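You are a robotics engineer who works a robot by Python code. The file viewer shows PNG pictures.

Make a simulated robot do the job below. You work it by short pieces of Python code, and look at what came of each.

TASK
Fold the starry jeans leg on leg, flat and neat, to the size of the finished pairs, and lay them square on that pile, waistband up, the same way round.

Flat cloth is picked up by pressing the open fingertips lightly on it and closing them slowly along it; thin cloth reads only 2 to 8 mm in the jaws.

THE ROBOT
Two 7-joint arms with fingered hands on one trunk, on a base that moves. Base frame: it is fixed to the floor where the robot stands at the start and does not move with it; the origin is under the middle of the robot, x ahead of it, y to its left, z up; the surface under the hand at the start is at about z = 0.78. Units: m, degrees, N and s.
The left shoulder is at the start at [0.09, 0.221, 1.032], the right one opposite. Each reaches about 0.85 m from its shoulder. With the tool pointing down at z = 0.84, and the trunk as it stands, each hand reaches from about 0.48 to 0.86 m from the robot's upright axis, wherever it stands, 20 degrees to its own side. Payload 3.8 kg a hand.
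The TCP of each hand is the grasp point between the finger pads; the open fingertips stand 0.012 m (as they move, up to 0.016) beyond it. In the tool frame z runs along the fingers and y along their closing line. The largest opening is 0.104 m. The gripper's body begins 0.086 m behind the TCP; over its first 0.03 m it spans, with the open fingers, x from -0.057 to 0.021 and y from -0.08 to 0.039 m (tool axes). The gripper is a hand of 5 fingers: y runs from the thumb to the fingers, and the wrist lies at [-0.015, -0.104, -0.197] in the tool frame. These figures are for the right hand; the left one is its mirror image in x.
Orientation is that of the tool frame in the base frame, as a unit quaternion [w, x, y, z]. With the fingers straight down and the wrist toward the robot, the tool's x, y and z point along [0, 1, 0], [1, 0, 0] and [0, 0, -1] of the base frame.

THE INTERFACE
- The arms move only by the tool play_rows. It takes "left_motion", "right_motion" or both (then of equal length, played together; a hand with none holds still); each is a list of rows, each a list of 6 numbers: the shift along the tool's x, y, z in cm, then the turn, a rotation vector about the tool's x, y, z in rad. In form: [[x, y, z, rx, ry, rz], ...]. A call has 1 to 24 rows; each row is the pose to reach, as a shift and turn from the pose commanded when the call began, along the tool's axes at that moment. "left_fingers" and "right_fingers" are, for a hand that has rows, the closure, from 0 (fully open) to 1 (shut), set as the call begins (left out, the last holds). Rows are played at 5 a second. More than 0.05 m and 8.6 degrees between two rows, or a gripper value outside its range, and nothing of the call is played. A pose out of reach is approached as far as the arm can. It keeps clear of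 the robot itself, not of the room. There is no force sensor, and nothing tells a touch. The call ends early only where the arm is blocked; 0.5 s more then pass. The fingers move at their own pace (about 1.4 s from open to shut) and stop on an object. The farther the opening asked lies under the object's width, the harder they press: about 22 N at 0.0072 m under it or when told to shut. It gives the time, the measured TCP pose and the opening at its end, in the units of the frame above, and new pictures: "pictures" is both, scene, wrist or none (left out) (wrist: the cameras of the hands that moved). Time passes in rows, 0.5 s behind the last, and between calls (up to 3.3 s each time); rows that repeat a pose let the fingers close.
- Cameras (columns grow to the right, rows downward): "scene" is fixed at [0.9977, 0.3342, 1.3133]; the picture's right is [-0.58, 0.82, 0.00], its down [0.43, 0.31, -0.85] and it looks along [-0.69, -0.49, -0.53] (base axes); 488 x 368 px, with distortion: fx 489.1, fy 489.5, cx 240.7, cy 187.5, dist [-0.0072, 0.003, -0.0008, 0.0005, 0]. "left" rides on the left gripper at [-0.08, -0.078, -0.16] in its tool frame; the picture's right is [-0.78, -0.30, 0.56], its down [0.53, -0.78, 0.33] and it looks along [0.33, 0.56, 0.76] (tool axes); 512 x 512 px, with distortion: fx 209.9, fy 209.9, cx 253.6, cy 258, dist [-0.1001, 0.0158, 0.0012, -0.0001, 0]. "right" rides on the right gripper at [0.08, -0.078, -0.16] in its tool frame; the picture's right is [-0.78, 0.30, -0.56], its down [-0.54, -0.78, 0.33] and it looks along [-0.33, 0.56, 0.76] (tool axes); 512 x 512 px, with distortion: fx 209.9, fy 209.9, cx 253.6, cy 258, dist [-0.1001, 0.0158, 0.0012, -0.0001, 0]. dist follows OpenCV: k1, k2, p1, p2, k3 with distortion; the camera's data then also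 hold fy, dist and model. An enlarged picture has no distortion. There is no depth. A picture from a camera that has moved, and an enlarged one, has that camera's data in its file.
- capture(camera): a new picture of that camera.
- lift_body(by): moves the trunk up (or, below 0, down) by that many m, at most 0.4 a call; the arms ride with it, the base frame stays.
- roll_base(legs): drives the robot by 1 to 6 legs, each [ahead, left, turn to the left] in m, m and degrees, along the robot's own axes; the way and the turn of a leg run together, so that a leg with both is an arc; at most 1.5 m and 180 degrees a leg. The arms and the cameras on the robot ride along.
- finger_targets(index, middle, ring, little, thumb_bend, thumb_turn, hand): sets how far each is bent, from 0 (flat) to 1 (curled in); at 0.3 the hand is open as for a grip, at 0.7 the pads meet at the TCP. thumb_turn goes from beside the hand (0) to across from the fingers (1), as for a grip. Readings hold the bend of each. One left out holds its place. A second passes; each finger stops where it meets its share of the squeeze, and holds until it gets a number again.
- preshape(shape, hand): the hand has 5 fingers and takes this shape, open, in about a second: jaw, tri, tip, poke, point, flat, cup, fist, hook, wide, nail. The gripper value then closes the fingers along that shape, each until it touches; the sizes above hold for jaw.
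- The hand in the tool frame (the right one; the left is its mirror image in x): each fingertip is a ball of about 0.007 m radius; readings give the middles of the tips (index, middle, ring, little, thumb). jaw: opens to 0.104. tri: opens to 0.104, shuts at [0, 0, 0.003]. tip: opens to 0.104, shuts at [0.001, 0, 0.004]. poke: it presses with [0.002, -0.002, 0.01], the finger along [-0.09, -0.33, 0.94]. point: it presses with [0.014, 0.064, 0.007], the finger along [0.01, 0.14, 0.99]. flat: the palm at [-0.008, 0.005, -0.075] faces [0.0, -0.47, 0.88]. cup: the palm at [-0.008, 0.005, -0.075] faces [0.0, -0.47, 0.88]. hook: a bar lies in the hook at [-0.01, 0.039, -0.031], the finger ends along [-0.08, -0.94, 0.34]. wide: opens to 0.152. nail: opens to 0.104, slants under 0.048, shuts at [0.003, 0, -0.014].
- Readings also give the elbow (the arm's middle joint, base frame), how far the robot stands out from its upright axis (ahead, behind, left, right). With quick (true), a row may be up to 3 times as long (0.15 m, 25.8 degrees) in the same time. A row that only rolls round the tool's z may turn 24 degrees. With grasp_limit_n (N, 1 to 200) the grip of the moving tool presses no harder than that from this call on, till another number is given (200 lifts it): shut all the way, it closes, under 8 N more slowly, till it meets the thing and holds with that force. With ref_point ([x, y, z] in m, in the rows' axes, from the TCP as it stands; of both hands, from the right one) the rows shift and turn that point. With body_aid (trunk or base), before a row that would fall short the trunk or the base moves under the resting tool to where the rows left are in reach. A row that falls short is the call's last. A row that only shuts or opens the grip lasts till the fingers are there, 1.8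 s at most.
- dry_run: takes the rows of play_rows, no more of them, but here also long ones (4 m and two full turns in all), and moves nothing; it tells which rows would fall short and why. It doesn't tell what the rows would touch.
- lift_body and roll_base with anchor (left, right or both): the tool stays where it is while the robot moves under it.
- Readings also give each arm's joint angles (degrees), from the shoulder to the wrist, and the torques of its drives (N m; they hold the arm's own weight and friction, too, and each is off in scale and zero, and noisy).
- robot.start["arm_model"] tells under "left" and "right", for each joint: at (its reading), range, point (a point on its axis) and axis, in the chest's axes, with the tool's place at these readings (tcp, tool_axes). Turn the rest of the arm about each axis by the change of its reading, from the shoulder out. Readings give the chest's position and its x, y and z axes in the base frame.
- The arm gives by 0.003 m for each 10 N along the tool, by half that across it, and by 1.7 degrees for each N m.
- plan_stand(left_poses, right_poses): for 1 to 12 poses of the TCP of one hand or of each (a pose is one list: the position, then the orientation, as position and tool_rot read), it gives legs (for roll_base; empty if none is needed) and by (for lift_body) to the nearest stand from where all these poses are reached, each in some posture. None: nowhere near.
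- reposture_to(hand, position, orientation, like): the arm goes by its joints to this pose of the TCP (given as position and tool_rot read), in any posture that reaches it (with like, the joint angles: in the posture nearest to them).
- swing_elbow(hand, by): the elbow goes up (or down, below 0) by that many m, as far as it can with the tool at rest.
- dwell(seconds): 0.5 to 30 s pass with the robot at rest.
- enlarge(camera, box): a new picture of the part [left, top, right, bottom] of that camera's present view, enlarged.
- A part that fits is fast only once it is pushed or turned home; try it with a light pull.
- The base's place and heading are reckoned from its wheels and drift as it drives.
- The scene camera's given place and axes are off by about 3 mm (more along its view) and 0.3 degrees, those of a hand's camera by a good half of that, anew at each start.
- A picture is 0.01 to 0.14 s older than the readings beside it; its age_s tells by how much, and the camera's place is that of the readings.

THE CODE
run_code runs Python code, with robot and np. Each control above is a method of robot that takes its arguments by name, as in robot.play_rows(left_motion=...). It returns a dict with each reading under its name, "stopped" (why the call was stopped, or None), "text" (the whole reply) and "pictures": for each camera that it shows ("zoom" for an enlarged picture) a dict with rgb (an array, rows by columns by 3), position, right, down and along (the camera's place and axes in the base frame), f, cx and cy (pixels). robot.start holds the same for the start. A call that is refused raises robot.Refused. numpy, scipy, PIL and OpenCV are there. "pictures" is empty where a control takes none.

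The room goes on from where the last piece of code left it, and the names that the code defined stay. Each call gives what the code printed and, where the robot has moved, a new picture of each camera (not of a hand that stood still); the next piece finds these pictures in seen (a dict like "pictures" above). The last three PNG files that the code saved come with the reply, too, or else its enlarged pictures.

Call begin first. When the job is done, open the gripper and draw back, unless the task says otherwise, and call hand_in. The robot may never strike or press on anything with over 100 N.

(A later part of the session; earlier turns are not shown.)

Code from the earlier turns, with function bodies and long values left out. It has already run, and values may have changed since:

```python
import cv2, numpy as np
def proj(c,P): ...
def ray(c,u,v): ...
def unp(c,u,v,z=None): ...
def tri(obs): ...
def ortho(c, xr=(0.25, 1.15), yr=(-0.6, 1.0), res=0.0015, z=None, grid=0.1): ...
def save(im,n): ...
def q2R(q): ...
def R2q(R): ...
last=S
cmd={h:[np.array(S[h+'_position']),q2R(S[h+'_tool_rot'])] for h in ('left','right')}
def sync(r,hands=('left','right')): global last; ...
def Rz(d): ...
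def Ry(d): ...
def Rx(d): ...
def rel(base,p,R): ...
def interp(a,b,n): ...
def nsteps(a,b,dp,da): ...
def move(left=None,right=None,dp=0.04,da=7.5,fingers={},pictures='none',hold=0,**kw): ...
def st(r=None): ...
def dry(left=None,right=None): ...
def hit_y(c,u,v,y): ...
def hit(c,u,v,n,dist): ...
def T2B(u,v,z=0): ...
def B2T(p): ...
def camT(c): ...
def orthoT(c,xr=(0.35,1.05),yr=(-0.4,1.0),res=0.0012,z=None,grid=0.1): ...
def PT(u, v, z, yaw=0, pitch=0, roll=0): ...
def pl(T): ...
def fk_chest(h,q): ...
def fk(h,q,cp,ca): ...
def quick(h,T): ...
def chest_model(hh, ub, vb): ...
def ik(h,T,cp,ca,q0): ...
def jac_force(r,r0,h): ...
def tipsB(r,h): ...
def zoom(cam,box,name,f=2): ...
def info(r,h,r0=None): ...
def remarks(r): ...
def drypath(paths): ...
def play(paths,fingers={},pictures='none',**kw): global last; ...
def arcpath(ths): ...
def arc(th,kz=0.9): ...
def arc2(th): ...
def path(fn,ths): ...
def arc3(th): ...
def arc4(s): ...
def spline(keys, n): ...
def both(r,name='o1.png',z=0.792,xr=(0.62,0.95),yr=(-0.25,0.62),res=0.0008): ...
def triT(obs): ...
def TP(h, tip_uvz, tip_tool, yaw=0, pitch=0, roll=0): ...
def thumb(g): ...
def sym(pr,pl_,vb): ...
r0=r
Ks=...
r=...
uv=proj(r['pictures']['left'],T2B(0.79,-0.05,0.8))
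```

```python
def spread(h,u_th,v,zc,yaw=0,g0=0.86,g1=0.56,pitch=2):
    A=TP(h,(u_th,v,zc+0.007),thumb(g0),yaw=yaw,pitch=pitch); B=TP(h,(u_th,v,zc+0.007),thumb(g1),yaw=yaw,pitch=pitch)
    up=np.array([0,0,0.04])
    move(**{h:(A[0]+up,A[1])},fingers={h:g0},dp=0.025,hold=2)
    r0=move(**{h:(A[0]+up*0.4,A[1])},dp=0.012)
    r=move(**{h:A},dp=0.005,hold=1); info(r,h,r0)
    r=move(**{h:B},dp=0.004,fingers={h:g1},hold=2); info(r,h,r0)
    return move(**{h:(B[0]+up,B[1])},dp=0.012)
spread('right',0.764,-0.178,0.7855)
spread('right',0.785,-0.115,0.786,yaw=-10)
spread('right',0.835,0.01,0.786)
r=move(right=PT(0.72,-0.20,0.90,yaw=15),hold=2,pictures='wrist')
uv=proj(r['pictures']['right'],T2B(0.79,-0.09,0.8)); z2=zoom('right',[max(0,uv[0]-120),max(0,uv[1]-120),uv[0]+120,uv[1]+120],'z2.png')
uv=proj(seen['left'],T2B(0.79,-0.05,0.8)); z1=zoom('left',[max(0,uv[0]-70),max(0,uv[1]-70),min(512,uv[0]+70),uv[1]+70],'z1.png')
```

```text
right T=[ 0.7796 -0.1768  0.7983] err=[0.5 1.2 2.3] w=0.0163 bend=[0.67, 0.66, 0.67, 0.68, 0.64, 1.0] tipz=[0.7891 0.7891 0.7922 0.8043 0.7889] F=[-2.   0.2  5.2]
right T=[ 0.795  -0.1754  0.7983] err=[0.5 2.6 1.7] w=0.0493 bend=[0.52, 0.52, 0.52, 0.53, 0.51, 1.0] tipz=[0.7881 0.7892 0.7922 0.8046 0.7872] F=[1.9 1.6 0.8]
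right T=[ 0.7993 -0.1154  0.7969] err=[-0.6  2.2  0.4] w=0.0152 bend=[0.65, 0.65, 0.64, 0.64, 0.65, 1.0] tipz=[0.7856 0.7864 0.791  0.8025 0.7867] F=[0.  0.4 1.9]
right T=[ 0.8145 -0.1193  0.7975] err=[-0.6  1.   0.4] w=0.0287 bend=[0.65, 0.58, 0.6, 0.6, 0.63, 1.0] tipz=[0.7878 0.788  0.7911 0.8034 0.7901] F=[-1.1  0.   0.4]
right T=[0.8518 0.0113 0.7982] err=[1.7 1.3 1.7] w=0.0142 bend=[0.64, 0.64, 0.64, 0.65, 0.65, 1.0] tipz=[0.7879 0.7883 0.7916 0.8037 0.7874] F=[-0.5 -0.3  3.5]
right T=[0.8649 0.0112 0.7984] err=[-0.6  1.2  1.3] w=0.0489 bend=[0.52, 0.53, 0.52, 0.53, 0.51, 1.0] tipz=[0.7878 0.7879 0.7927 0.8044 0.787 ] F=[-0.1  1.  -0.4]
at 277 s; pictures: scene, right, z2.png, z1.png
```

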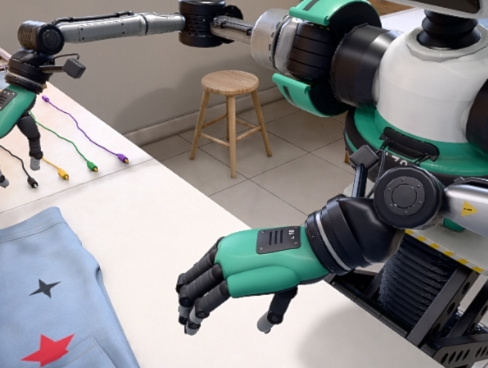

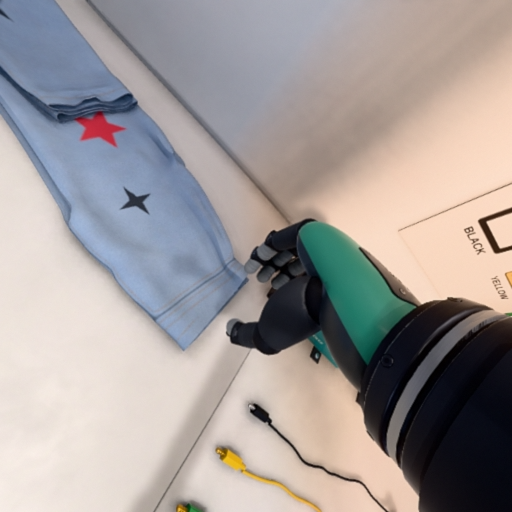

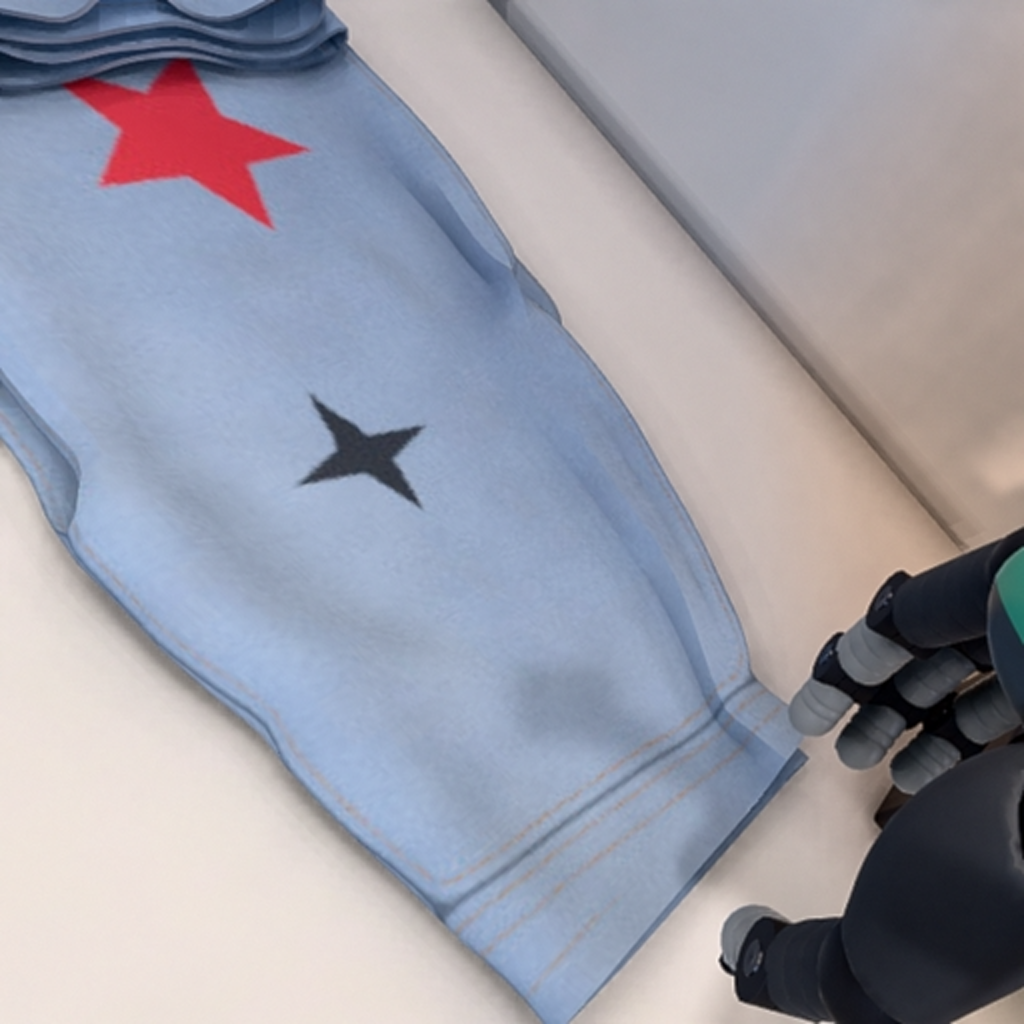

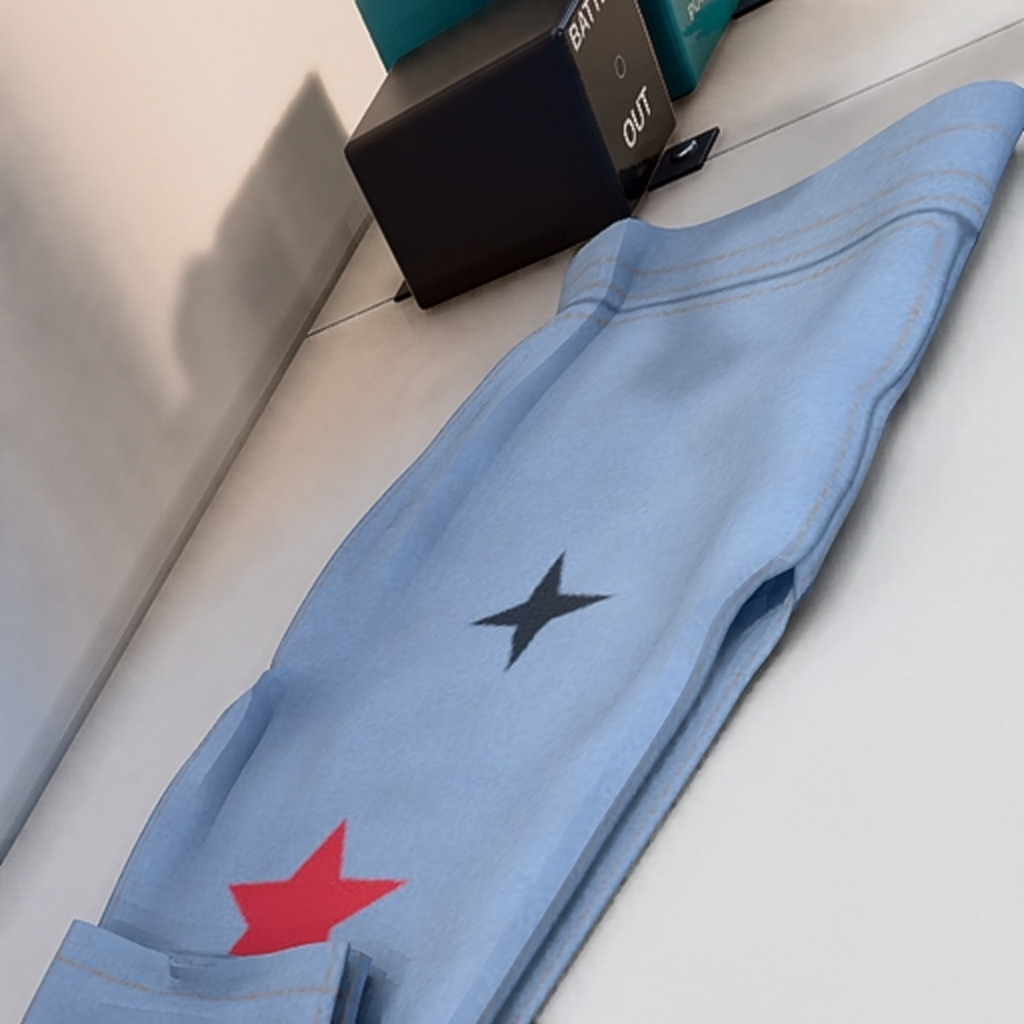

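```python
K1=[(0.745,-0.15,0.83,86,3.3),(0.750,-0.085,0.875,86,2),(0.755,-0.01,0.945,86,0),(0.759,0.065,0.988,86,-3)]
K2=[(0.759,0.065,0.988,86,-3),(0.764,0.135,0.955,86,-8),(0.768,0.205,0.895,86,-13),(0.772,0.274,0.838,86,-16)]
drypath({'right':interp(cmd['right'],PT(0.742,-0.18,0.9,yaw=86,pitch=3),3)+[PT(0.742,-0.185,0.79,yaw=86,pitch=3)]+spline(K1,10)+spline(K2,10)})
r=move(left=PT(0.66,0.58,0.98,yaw=-25,pitch=10),right=PT(0.742,-0.18,0.90,yaw=86,pitch=3),fingers={'right':0.48})
r=move(right=PT(0.742,-0.183,0.845,yaw=86,pitch=3),dp=0.02,hold=2,pictures='wrist'); st(); sync(r,['right'])
save(orthoT(r['pictures']['right'],xr=(0.62,0.86),yr=(-0.30,-0.02),res=0.0003,z=0.786,grid=0.02),'o1.png')
z1=zoom('right',[110,200,330,420],'z1.png')
```

```text
['every row is in reach']
left [0.7911 0.3855 0.9794] err mm [ 1.8 -0.5 -0.6] deg [-0.1 -0.1  0.1] w 0.0567 q [129.6, 97.5, -98.1, 125.1, 94.2, -59.3, 4.7] elb [0.4526, 0.6874, 1.0597]
right [ 0.6681 -0.3688  0.8445] err mm [ 0.4  2.9 -0.5] deg [ 0.2 -0.2  0. ] w 0.0527 q [104.3, 58.4, -98.9, 45.1, 135.7, -91.8, -101.2] elb [0.3735, -0.2996, 1.0666]
base [0.2475, 0.2043, -15.2] chest [0.2824, 0.1962, 1.076] [-0.155, 0.301] t 280.4
at 280 s; pictures: scene, right, left, o1.png, z1.png
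```

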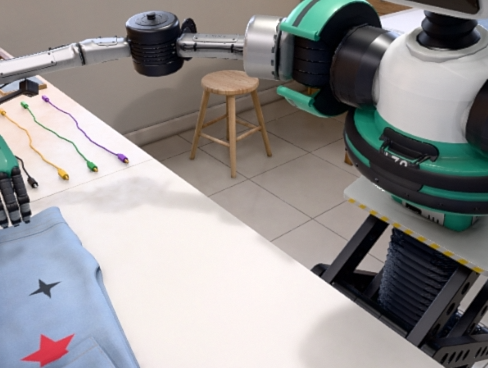

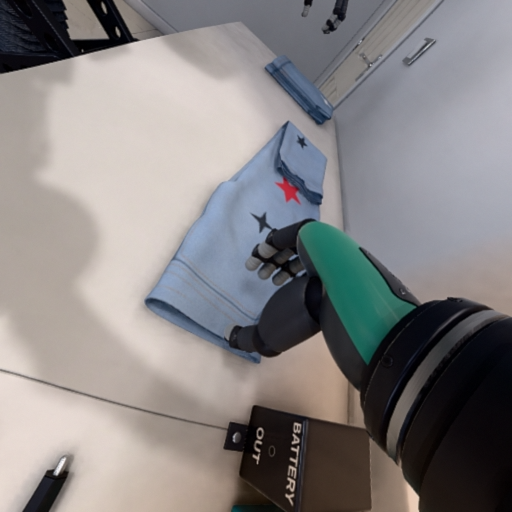

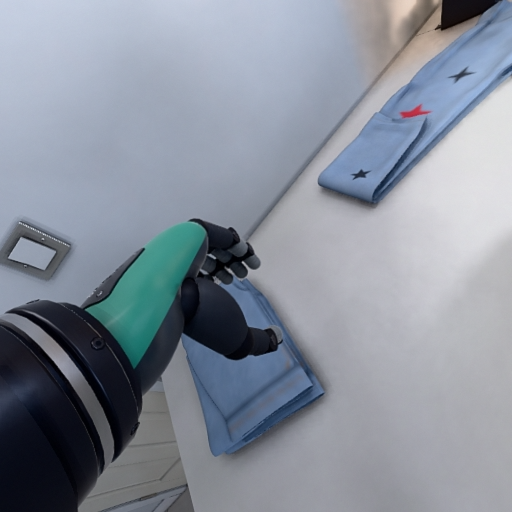

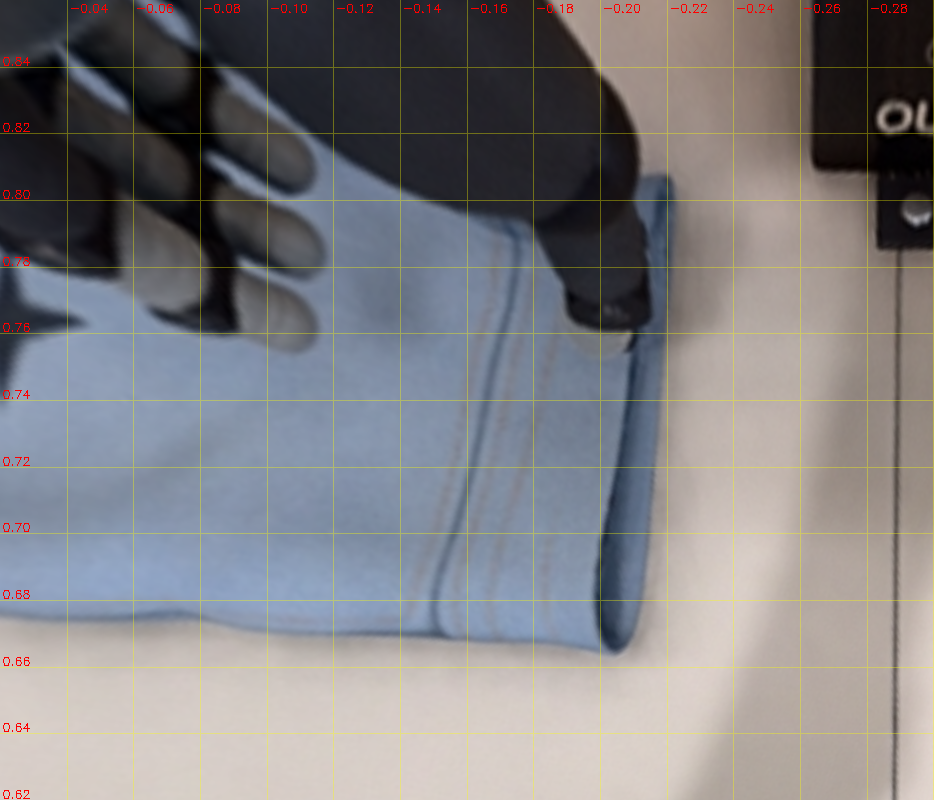

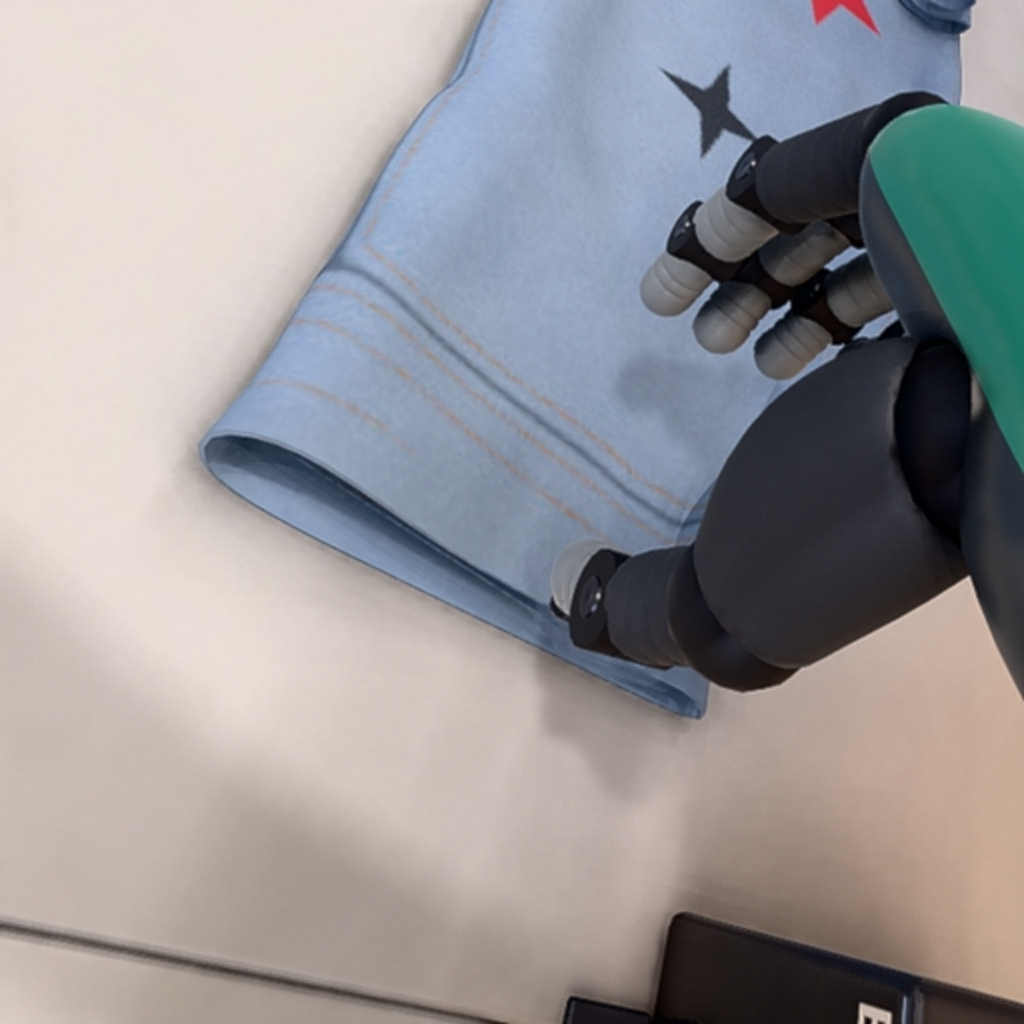

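```python
G=(0.742,-0.190); Y=86
r=move(right=PT(*G,0.81,yaw=Y,pitch=3.5),dp=0.012,hold=1); info(r,'right'); r0=r
r=move(right=PT(*G,0.796,yaw=Y,pitch=3.5),dp=0.004,hold=1); info(r,'right',r0)
r=move(right=PT(*G,0.7905,yaw=Y,pitch=3.3),dp=0.003,hold=1); info(r,'right',r0)
z1=zoom('right',[110,200,330,420],'z1.png')
r=move(right=PT(G[0]+0.0015,G[1]+0.024,0.7905,yaw=Y,pitch=3.3),dp=0.003,fingers={'right':1.0},grasp_limit_n=6,hold=6); info(r,'right',r0)
z1=zoom('right',[110,200,330,420],'z2.png')
r=move(right=cmd['right'],fingers={'right':1.0},grasp_limit_n=20,hold=2); info(r,'right',r0)
r=move(right=PT(0.745,-0.157,0.83,yaw=Y,pitch=3.3),dp=0.006,hold=2); info(r,'right',r0)
z1=zoom('right',[110,200,330,420],'z3.png')
```

```text
right T=[ 0.7423 -0.1914  0.8097] err=[ 0.3 -1.4 -0.3] w=0.0527 bend=[0.49, 0.5, 0.49, 0.49, 0.5, 1.0] tipz=[0.8013 0.8006 0.8057 0.8174 0.7975]
right T=[ 0.7421 -0.1921  0.7969] err=[ 0.1 -2.1  0.9] w=0.0527 bend=[0.49, 0.5, 0.49, 0.49, 0.5, 1.0] tipz=[0.7885 0.7878 0.7929 0.8046 0.7847] F=[ 0.5  0.6 -0.4]
right T=[ 0.742  -0.1907  0.7936] err=[-0.  -0.7  3.1] w=0.0536 bend=[0.49, 0.5, 0.49, 0.49, 0.5, 1.0] tipz=[0.7852 0.785  0.7896 0.8013 0.7814] F=[-0.7  0.2  3.9]
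right T=[ 0.744  -0.1657  0.7959] err=[0.5 0.3 5.4] w=0.0045 bend=[0.68, 0.69, 0.71, 0.71, 0.65, 1.0] tipz=[0.7838 0.7848 0.7883 0.8011 0.7852] F=[-1.1  2.6  8.7]
right T=[ 0.744  -0.1663  0.7961] err=[ 0.5 -0.3  5.6] w=0.0023 bend=[0.68, 0.69, 0.71, 0.72, 0.66, 1.0] tipz=[0.7853 0.7849 0.7886 0.8009 0.7868] F=[-0.6  1.7  8.9]
right T=[ 0.7459 -0.1585  0.8309] err=[ 0.9 -1.5  0.9] w=0.0000 bend=[0.66, 0.69, 0.71, 0.72, 0.67, 1.0] tipz=[0.8198 0.8194 0.8232 0.8368 0.8204] F=[-1.7 -0.6  0. ]
at 289 s; pictures: scene, right, z1.png, z2.png, z3.png
```

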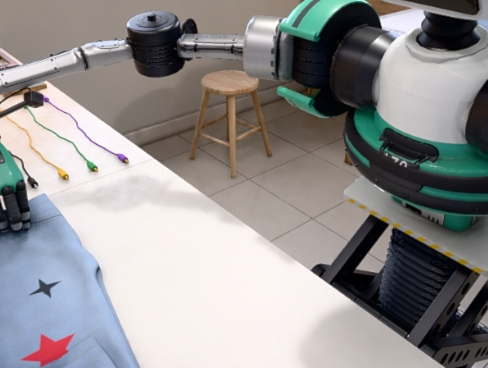

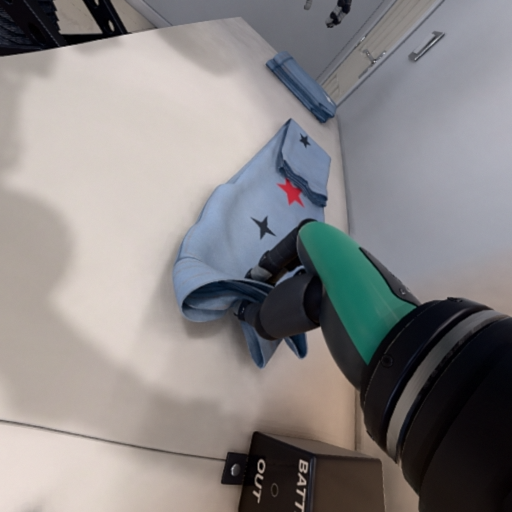

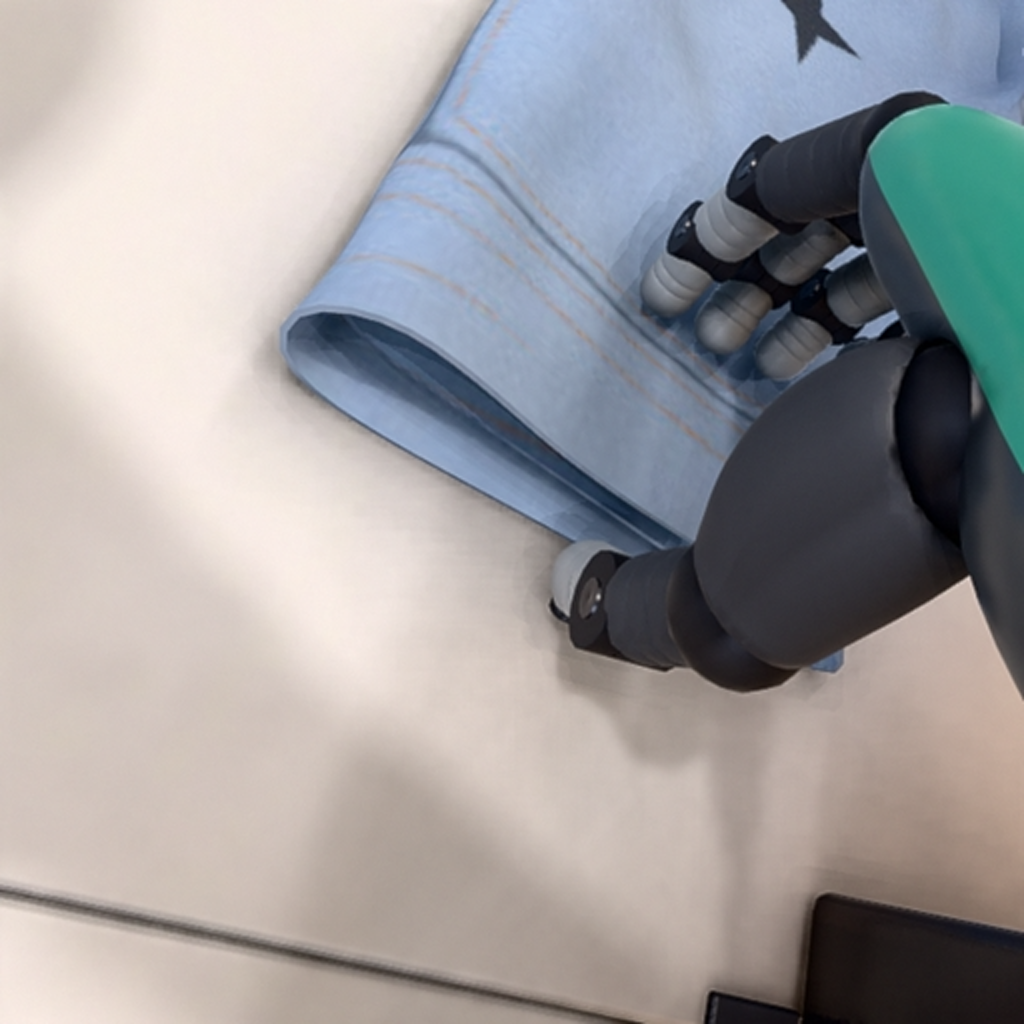

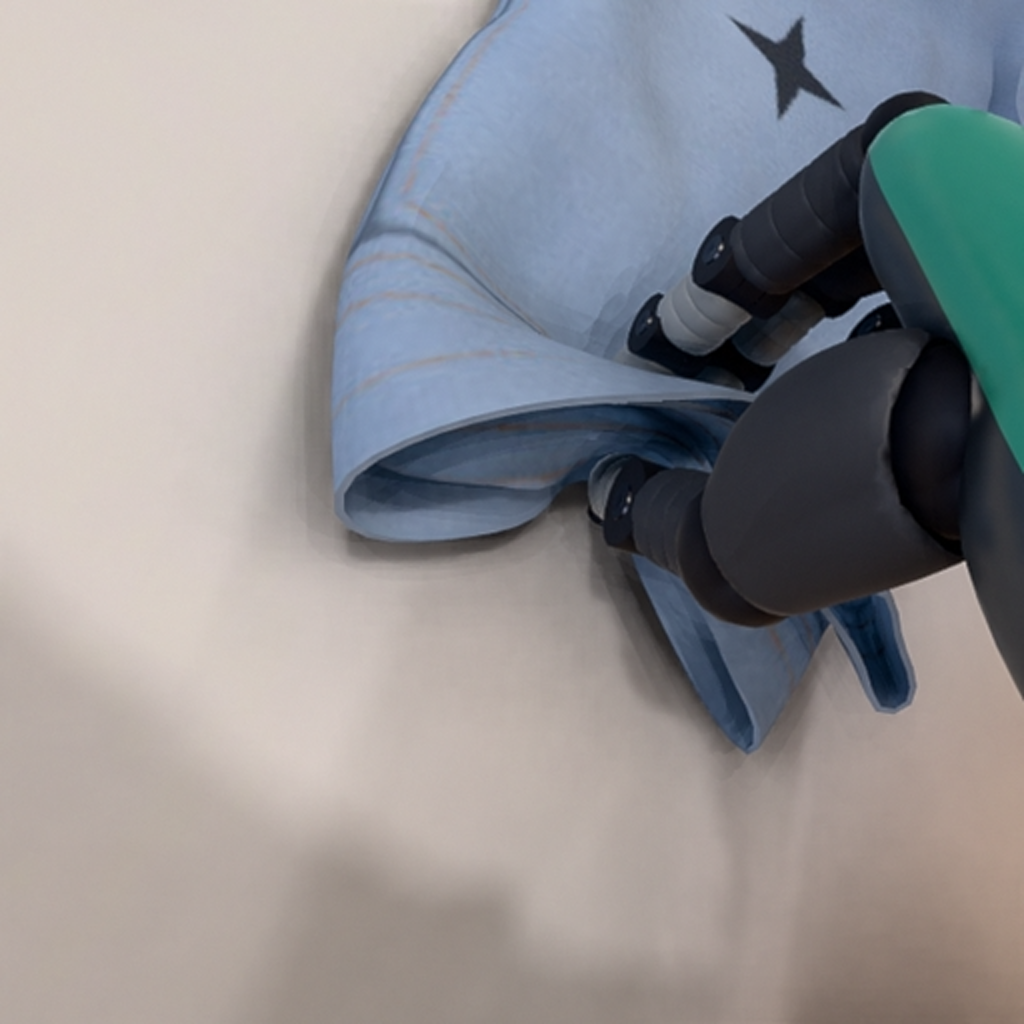

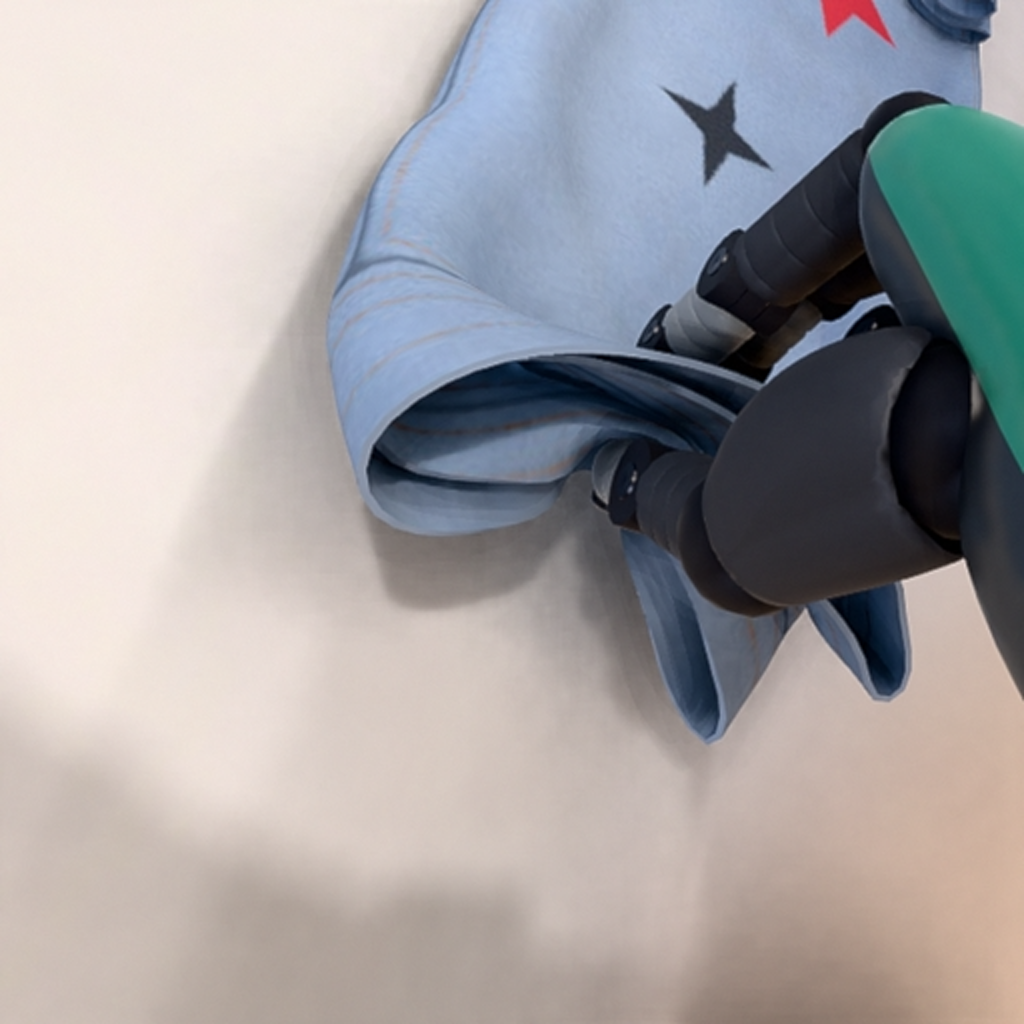

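```python
K1=[(0.745,-0.157,0.83,86,3.3),(0.750,-0.085,0.878,86,2),(0.755,-0.01,0.948,86,0),(0.759,0.065,0.99,86,-3)]
r=play({'right':spline(K1,30)}); info(r,'right')
r=move(right=cmd['right'],left=cmd['left'],hold=1,pictures='wrist')
zl=robot.capture(camera='left')['pictures']['left']
uv=proj(zl,T2B(0.79,0.12,0.86)); z1=zoom('left',[max(0,uv[0]-100),max(0,uv[1]-100),min(512,uv[0]+100),uv[1]+100],'z1.png')
```

```text
right T=[0.7589 0.0637 0.9891] err=[-0.1 -1.3 -0.9] w=0.0000 bend=[0.66, 0.69, 0.71, 0.72, 0.67, 1.0] tipz=[0.9757 0.9768 0.9806 0.9949 0.9798]
at 297 s; pictures: scene, right, z1.png
```

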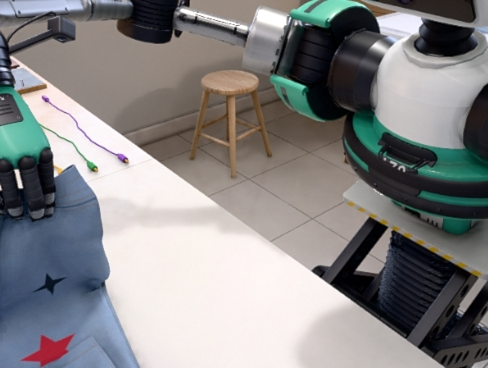

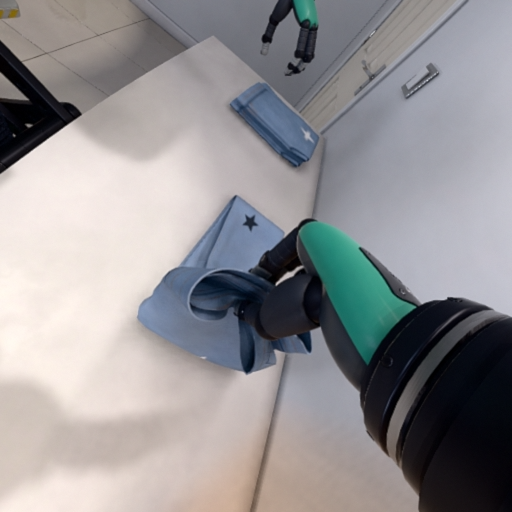

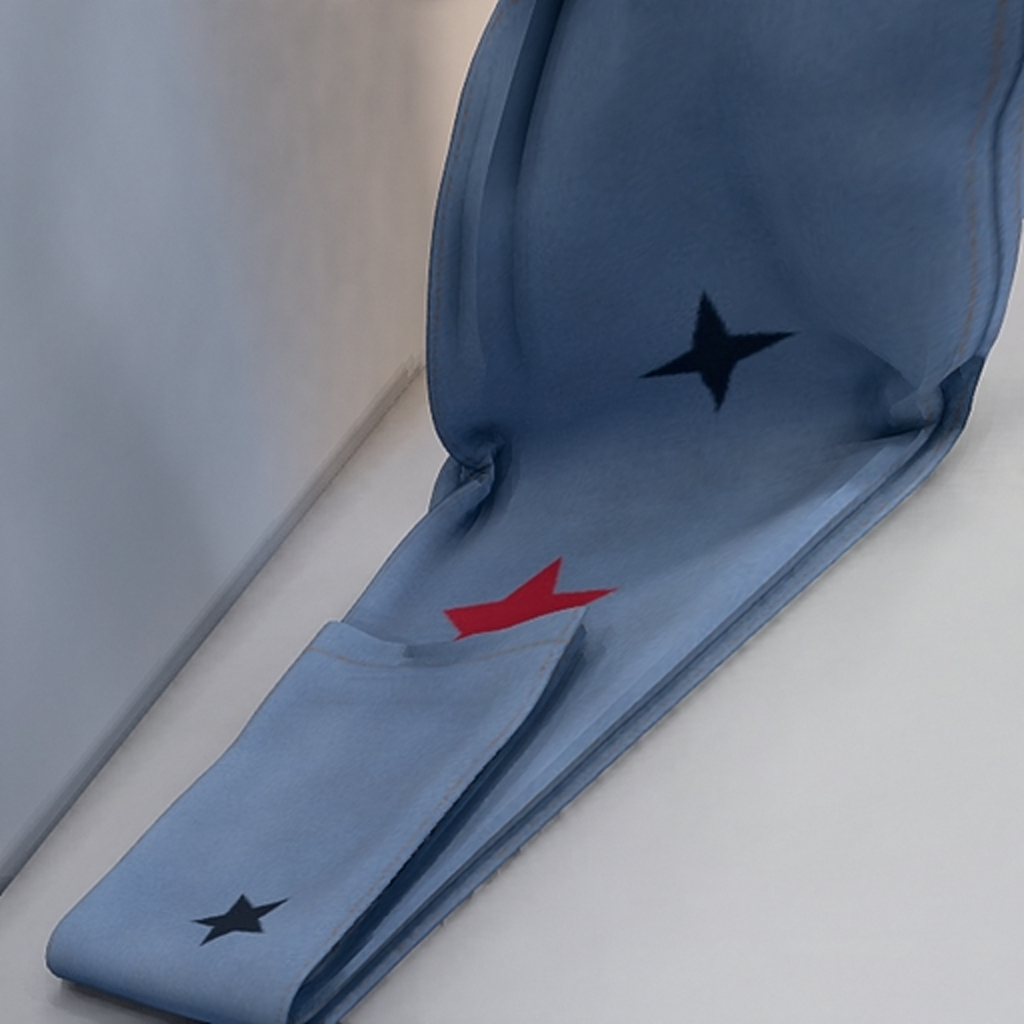

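```python
K2=[(0.759,0.065,0.99,86,-3),(0.764,0.135,0.962,86,-8),(0.768,0.205,0.903,86,-13),(0.772,0.270,0.842,86,-16)]
r=play({'right':spline(K2,30)},pictures='wrist'); info(r,'right')
r=move(left=PT(0.66,0.52,0.98,yaw=-10,pitch=5),right=cmd['right'],hold=1,pictures='wrist')
both(r,xr=(0.62,0.95),yr=(-0.05,0.45),z=0.80,res=0.0006)
uv=proj(r['pictures']['left'],T2B(0.79,0.2,0.81)); z1=zoom('left',[max(0,uv[0]-90),max(0,uv[1]-90),min(512,uv[0]+90),uv[1]+90],'z1.png')
```

```text
right T=[0.7737 0.2695 0.8393] err=[ 1.7 -0.5 -2.7] w=0.0000 bend=[0.66, 0.69, 0.71, 0.72, 0.67, 1.0] tipz=[0.8243 0.827  0.8306 0.8444 0.8329]
at 305 s; pictures: scene, right, left, o1.png, z1.png
```

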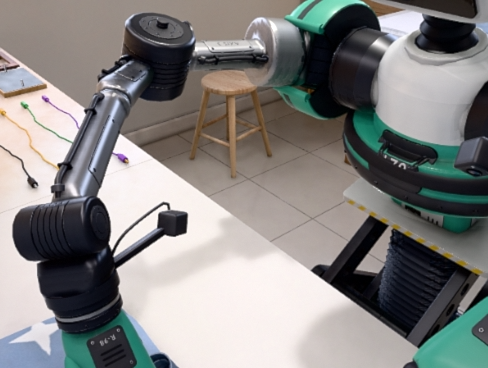

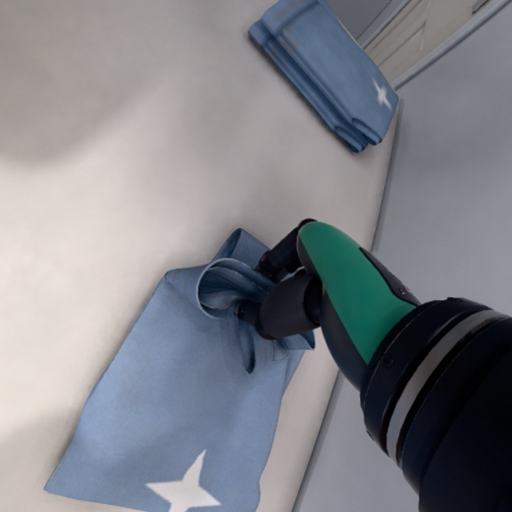

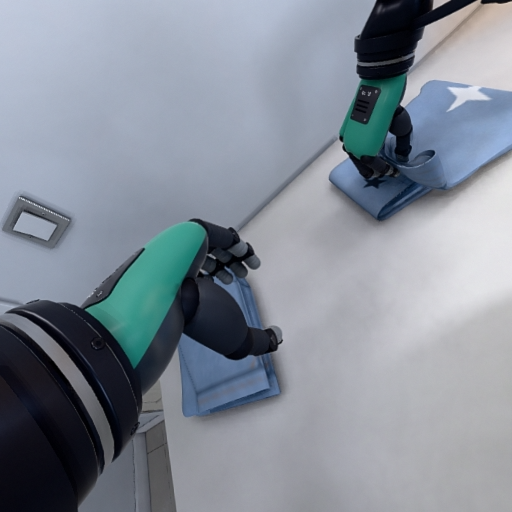

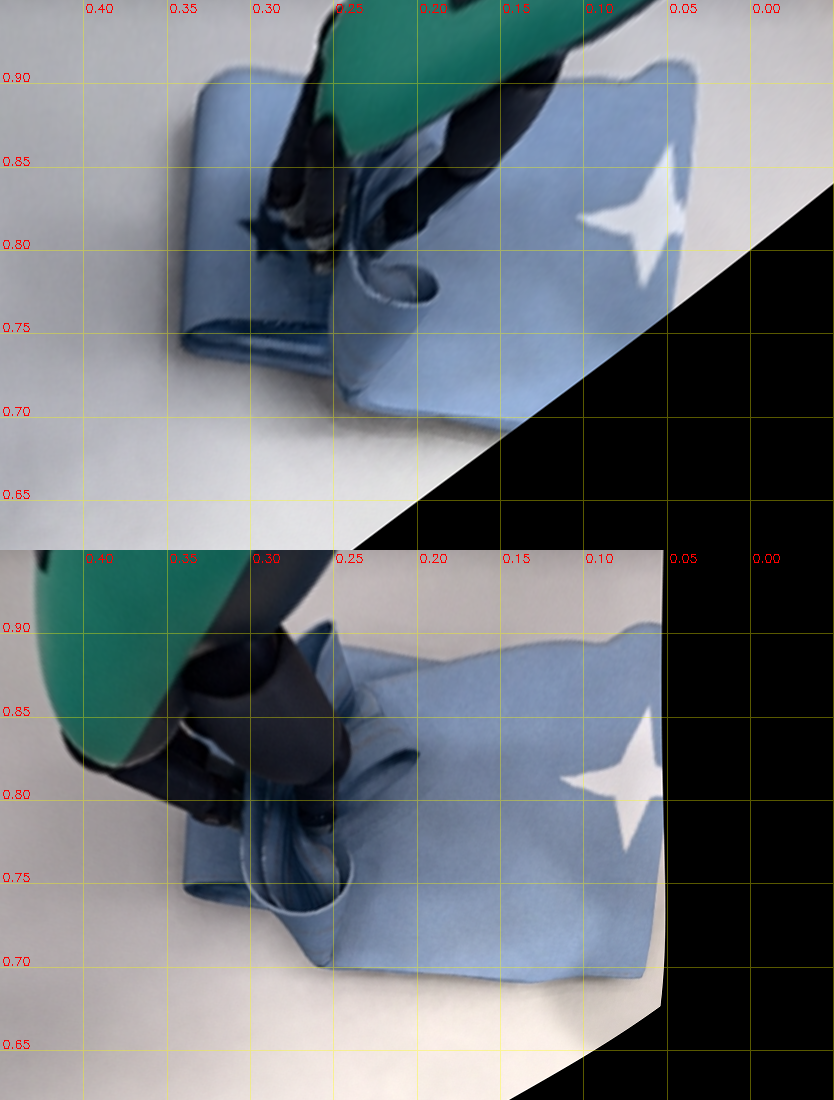

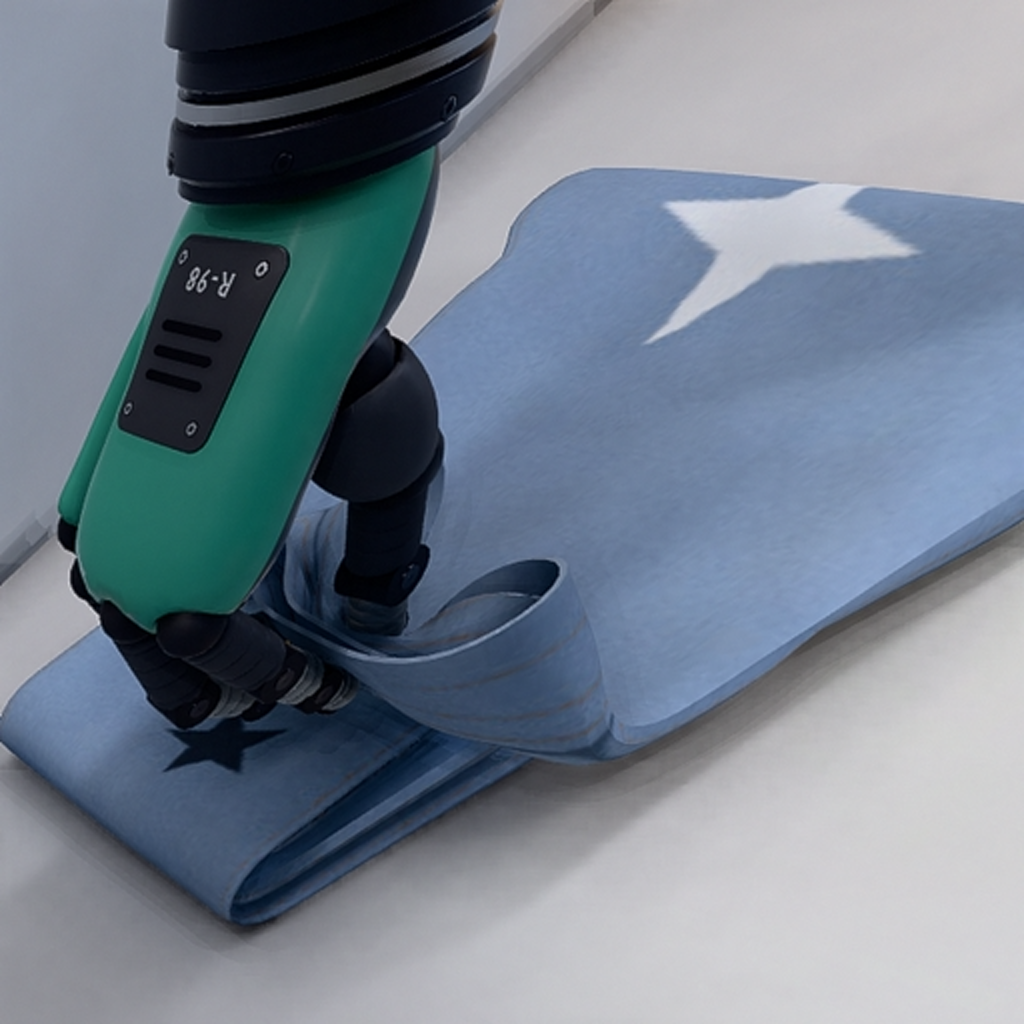

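```python
r=move(right=PT(0.771,0.280,0.834,yaw=86,pitch=-8),dp=0.003,da=2,hold=1)
r=move(right=PT(0.773,0.312,0.833,yaw=86,pitch=3),dp=0.006,da=2,fingers={'right':0.45},hold=3,pictures='wrist'); info(r,'right')
zl=robot.capture(camera='left')['pictures']['left']
uv=proj(zl,T2B(0.79,0.25,0.81)); z1=zoom('left',[max(0,uv[0]-90),max(0,uv[1]-90),min(512,uv[0]+90),uv[1]+90],'z1.png')
z2=zoom('right',[110,170,350,410],'z2.png')
```

```text
right T=[0.7749 0.3098 0.8317] err=[ 1.9 -2.2 -1.3] w=0.0570 bend=[0.48, 0.48, 0.48, 0.48, 0.48, 1.0] tipz=[0.8223 0.8218 0.8264 0.8378 0.8205]
at 308 s; pictures: scene, right, z1.png, z2.png
```

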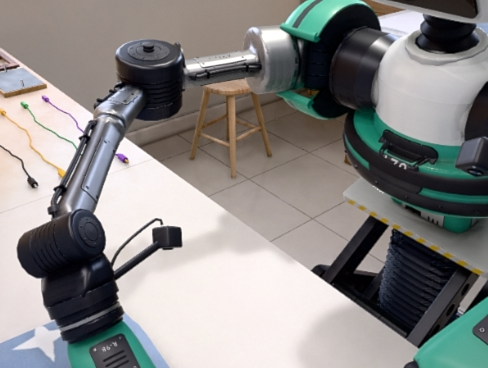

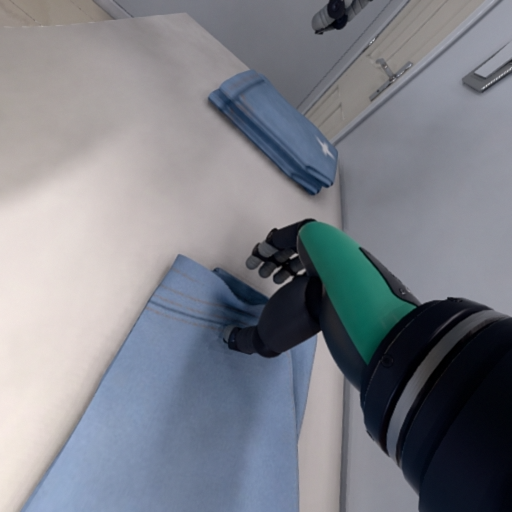

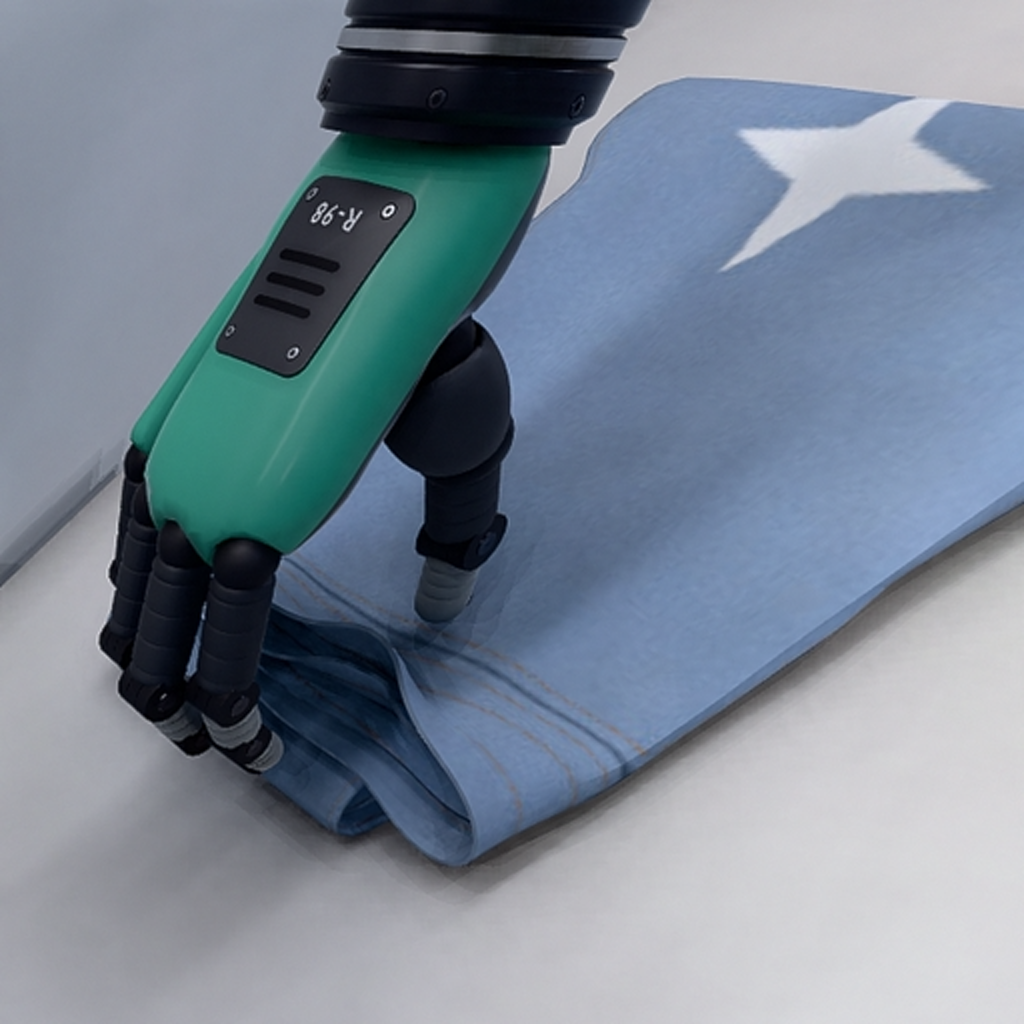

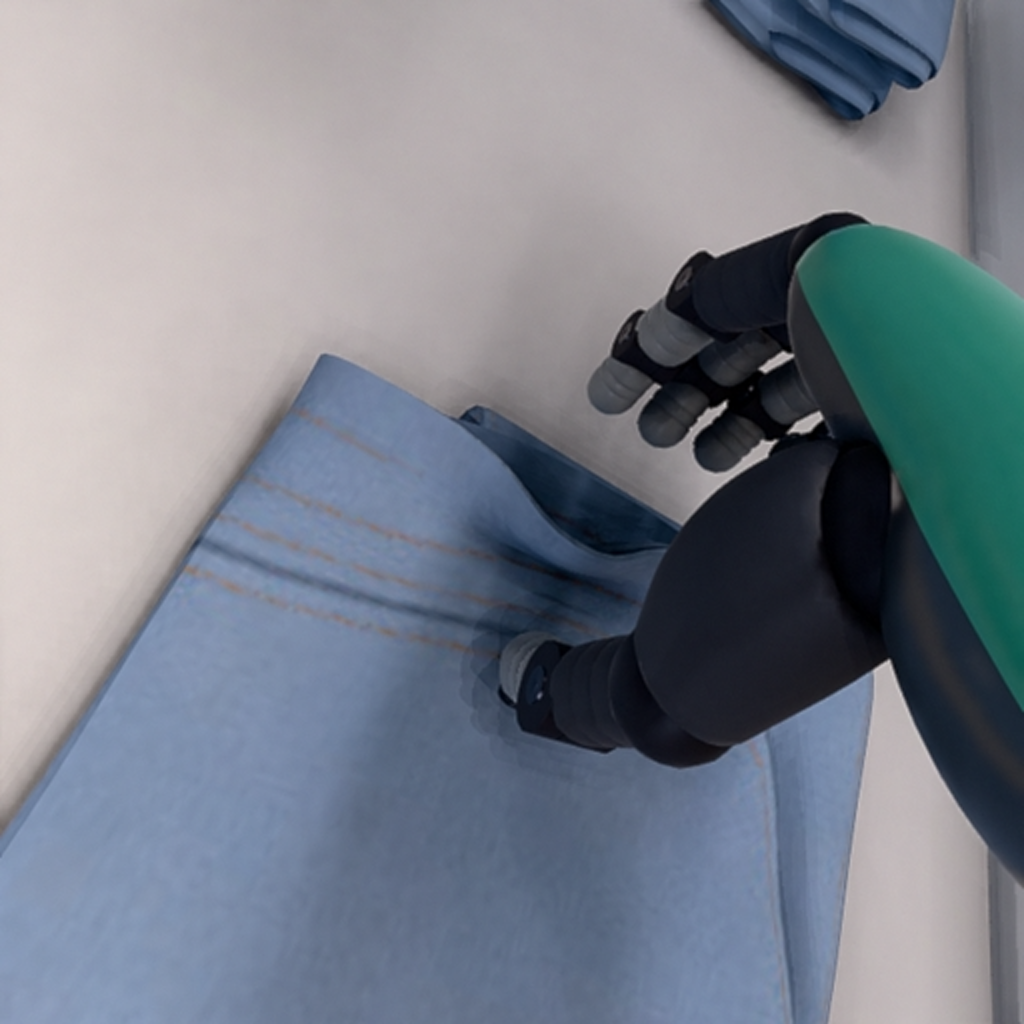

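```python
r0=last
Ks=[TP('right',(0.776,v,z),thumb(0.45),yaw=86,pitch=p) for v,z,p in [(0.283,0.830,10),(0.298,0.826,14),(0.310,0.818,16),(0.319,0.808,16),(0.322,0.802,16)]]
for T in Ks: r=move(right=T,dp=0.004,da=3)
info(r,'right',r0)
r=robot.dwell(seconds=2)
r=move(right=TP('right',(0.776,0.322,0.88),thumb(0.45),yaw=86,pitch=10),dp=0.012)
r=move(right=PT(0.72,0.02,0.99,yaw=0),left=PT(0.72,0.42,0.99,yaw=0),hold=2,pictures='wrist'); st()
both(r,xr=(0.62,0.95),yr=(-0.05,0.45),z=0.81,res=0.0006)
uv=proj(r['pictures']['left'],T2B(0.79,0.2,0.81)); z1=zoom('left',[max(0,uv[0]-100),max(0,uv[1]-100),min(512,uv[0]+100),uv[1]+100],'z1.png')
uv=proj(r['pictures']['right'],T2B(0.79,0.2,0.81)); z2=zoom('right',[max(0,uv[0]-100),max(0,uv[1]-100),min(512,uv[0]+100),uv[1]+100],'z2.png')
```

```text
right T=[0.7803 0.3535 0.8166] err=[ 1.9 -2.5  1.7] w=0.0568 bend=[0.48, 0.48, 0.48, 0.48, 0.49, 1.0] tipz=[0.8152 0.8147 0.819  0.8304 0.7974] F=[ 2.1 -3.   6.7]
left [0.8054 0.2168 0.9911] err mm [0.3 1.  1.1] deg [ 0.1 -0.1  0.1] w 0.0567 q [130.1, 55.4, -96.3, 116.5, 77.0, -79.2, 62.9] elb [0.6094, 0.5681, 1.1377]
right [ 0.6995 -0.17    0.9906] err mm [-0.4  0.1  0.6] deg [-0.1  0.2 -0. ] w 0.057 q [149.1, 66.2, -117.9, 116.8, 83.4, -70.2, 50.7] elb [0.3038, -0.305, 1.1506]
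base [0.2475, 0.2043, -15.2] chest [0.2857, 0.1947, 1.0686] [-0.149, 0.308] t 321.1
at 321 s; pictures: scene, right, left, o1.png, z1.png, z2.png
```

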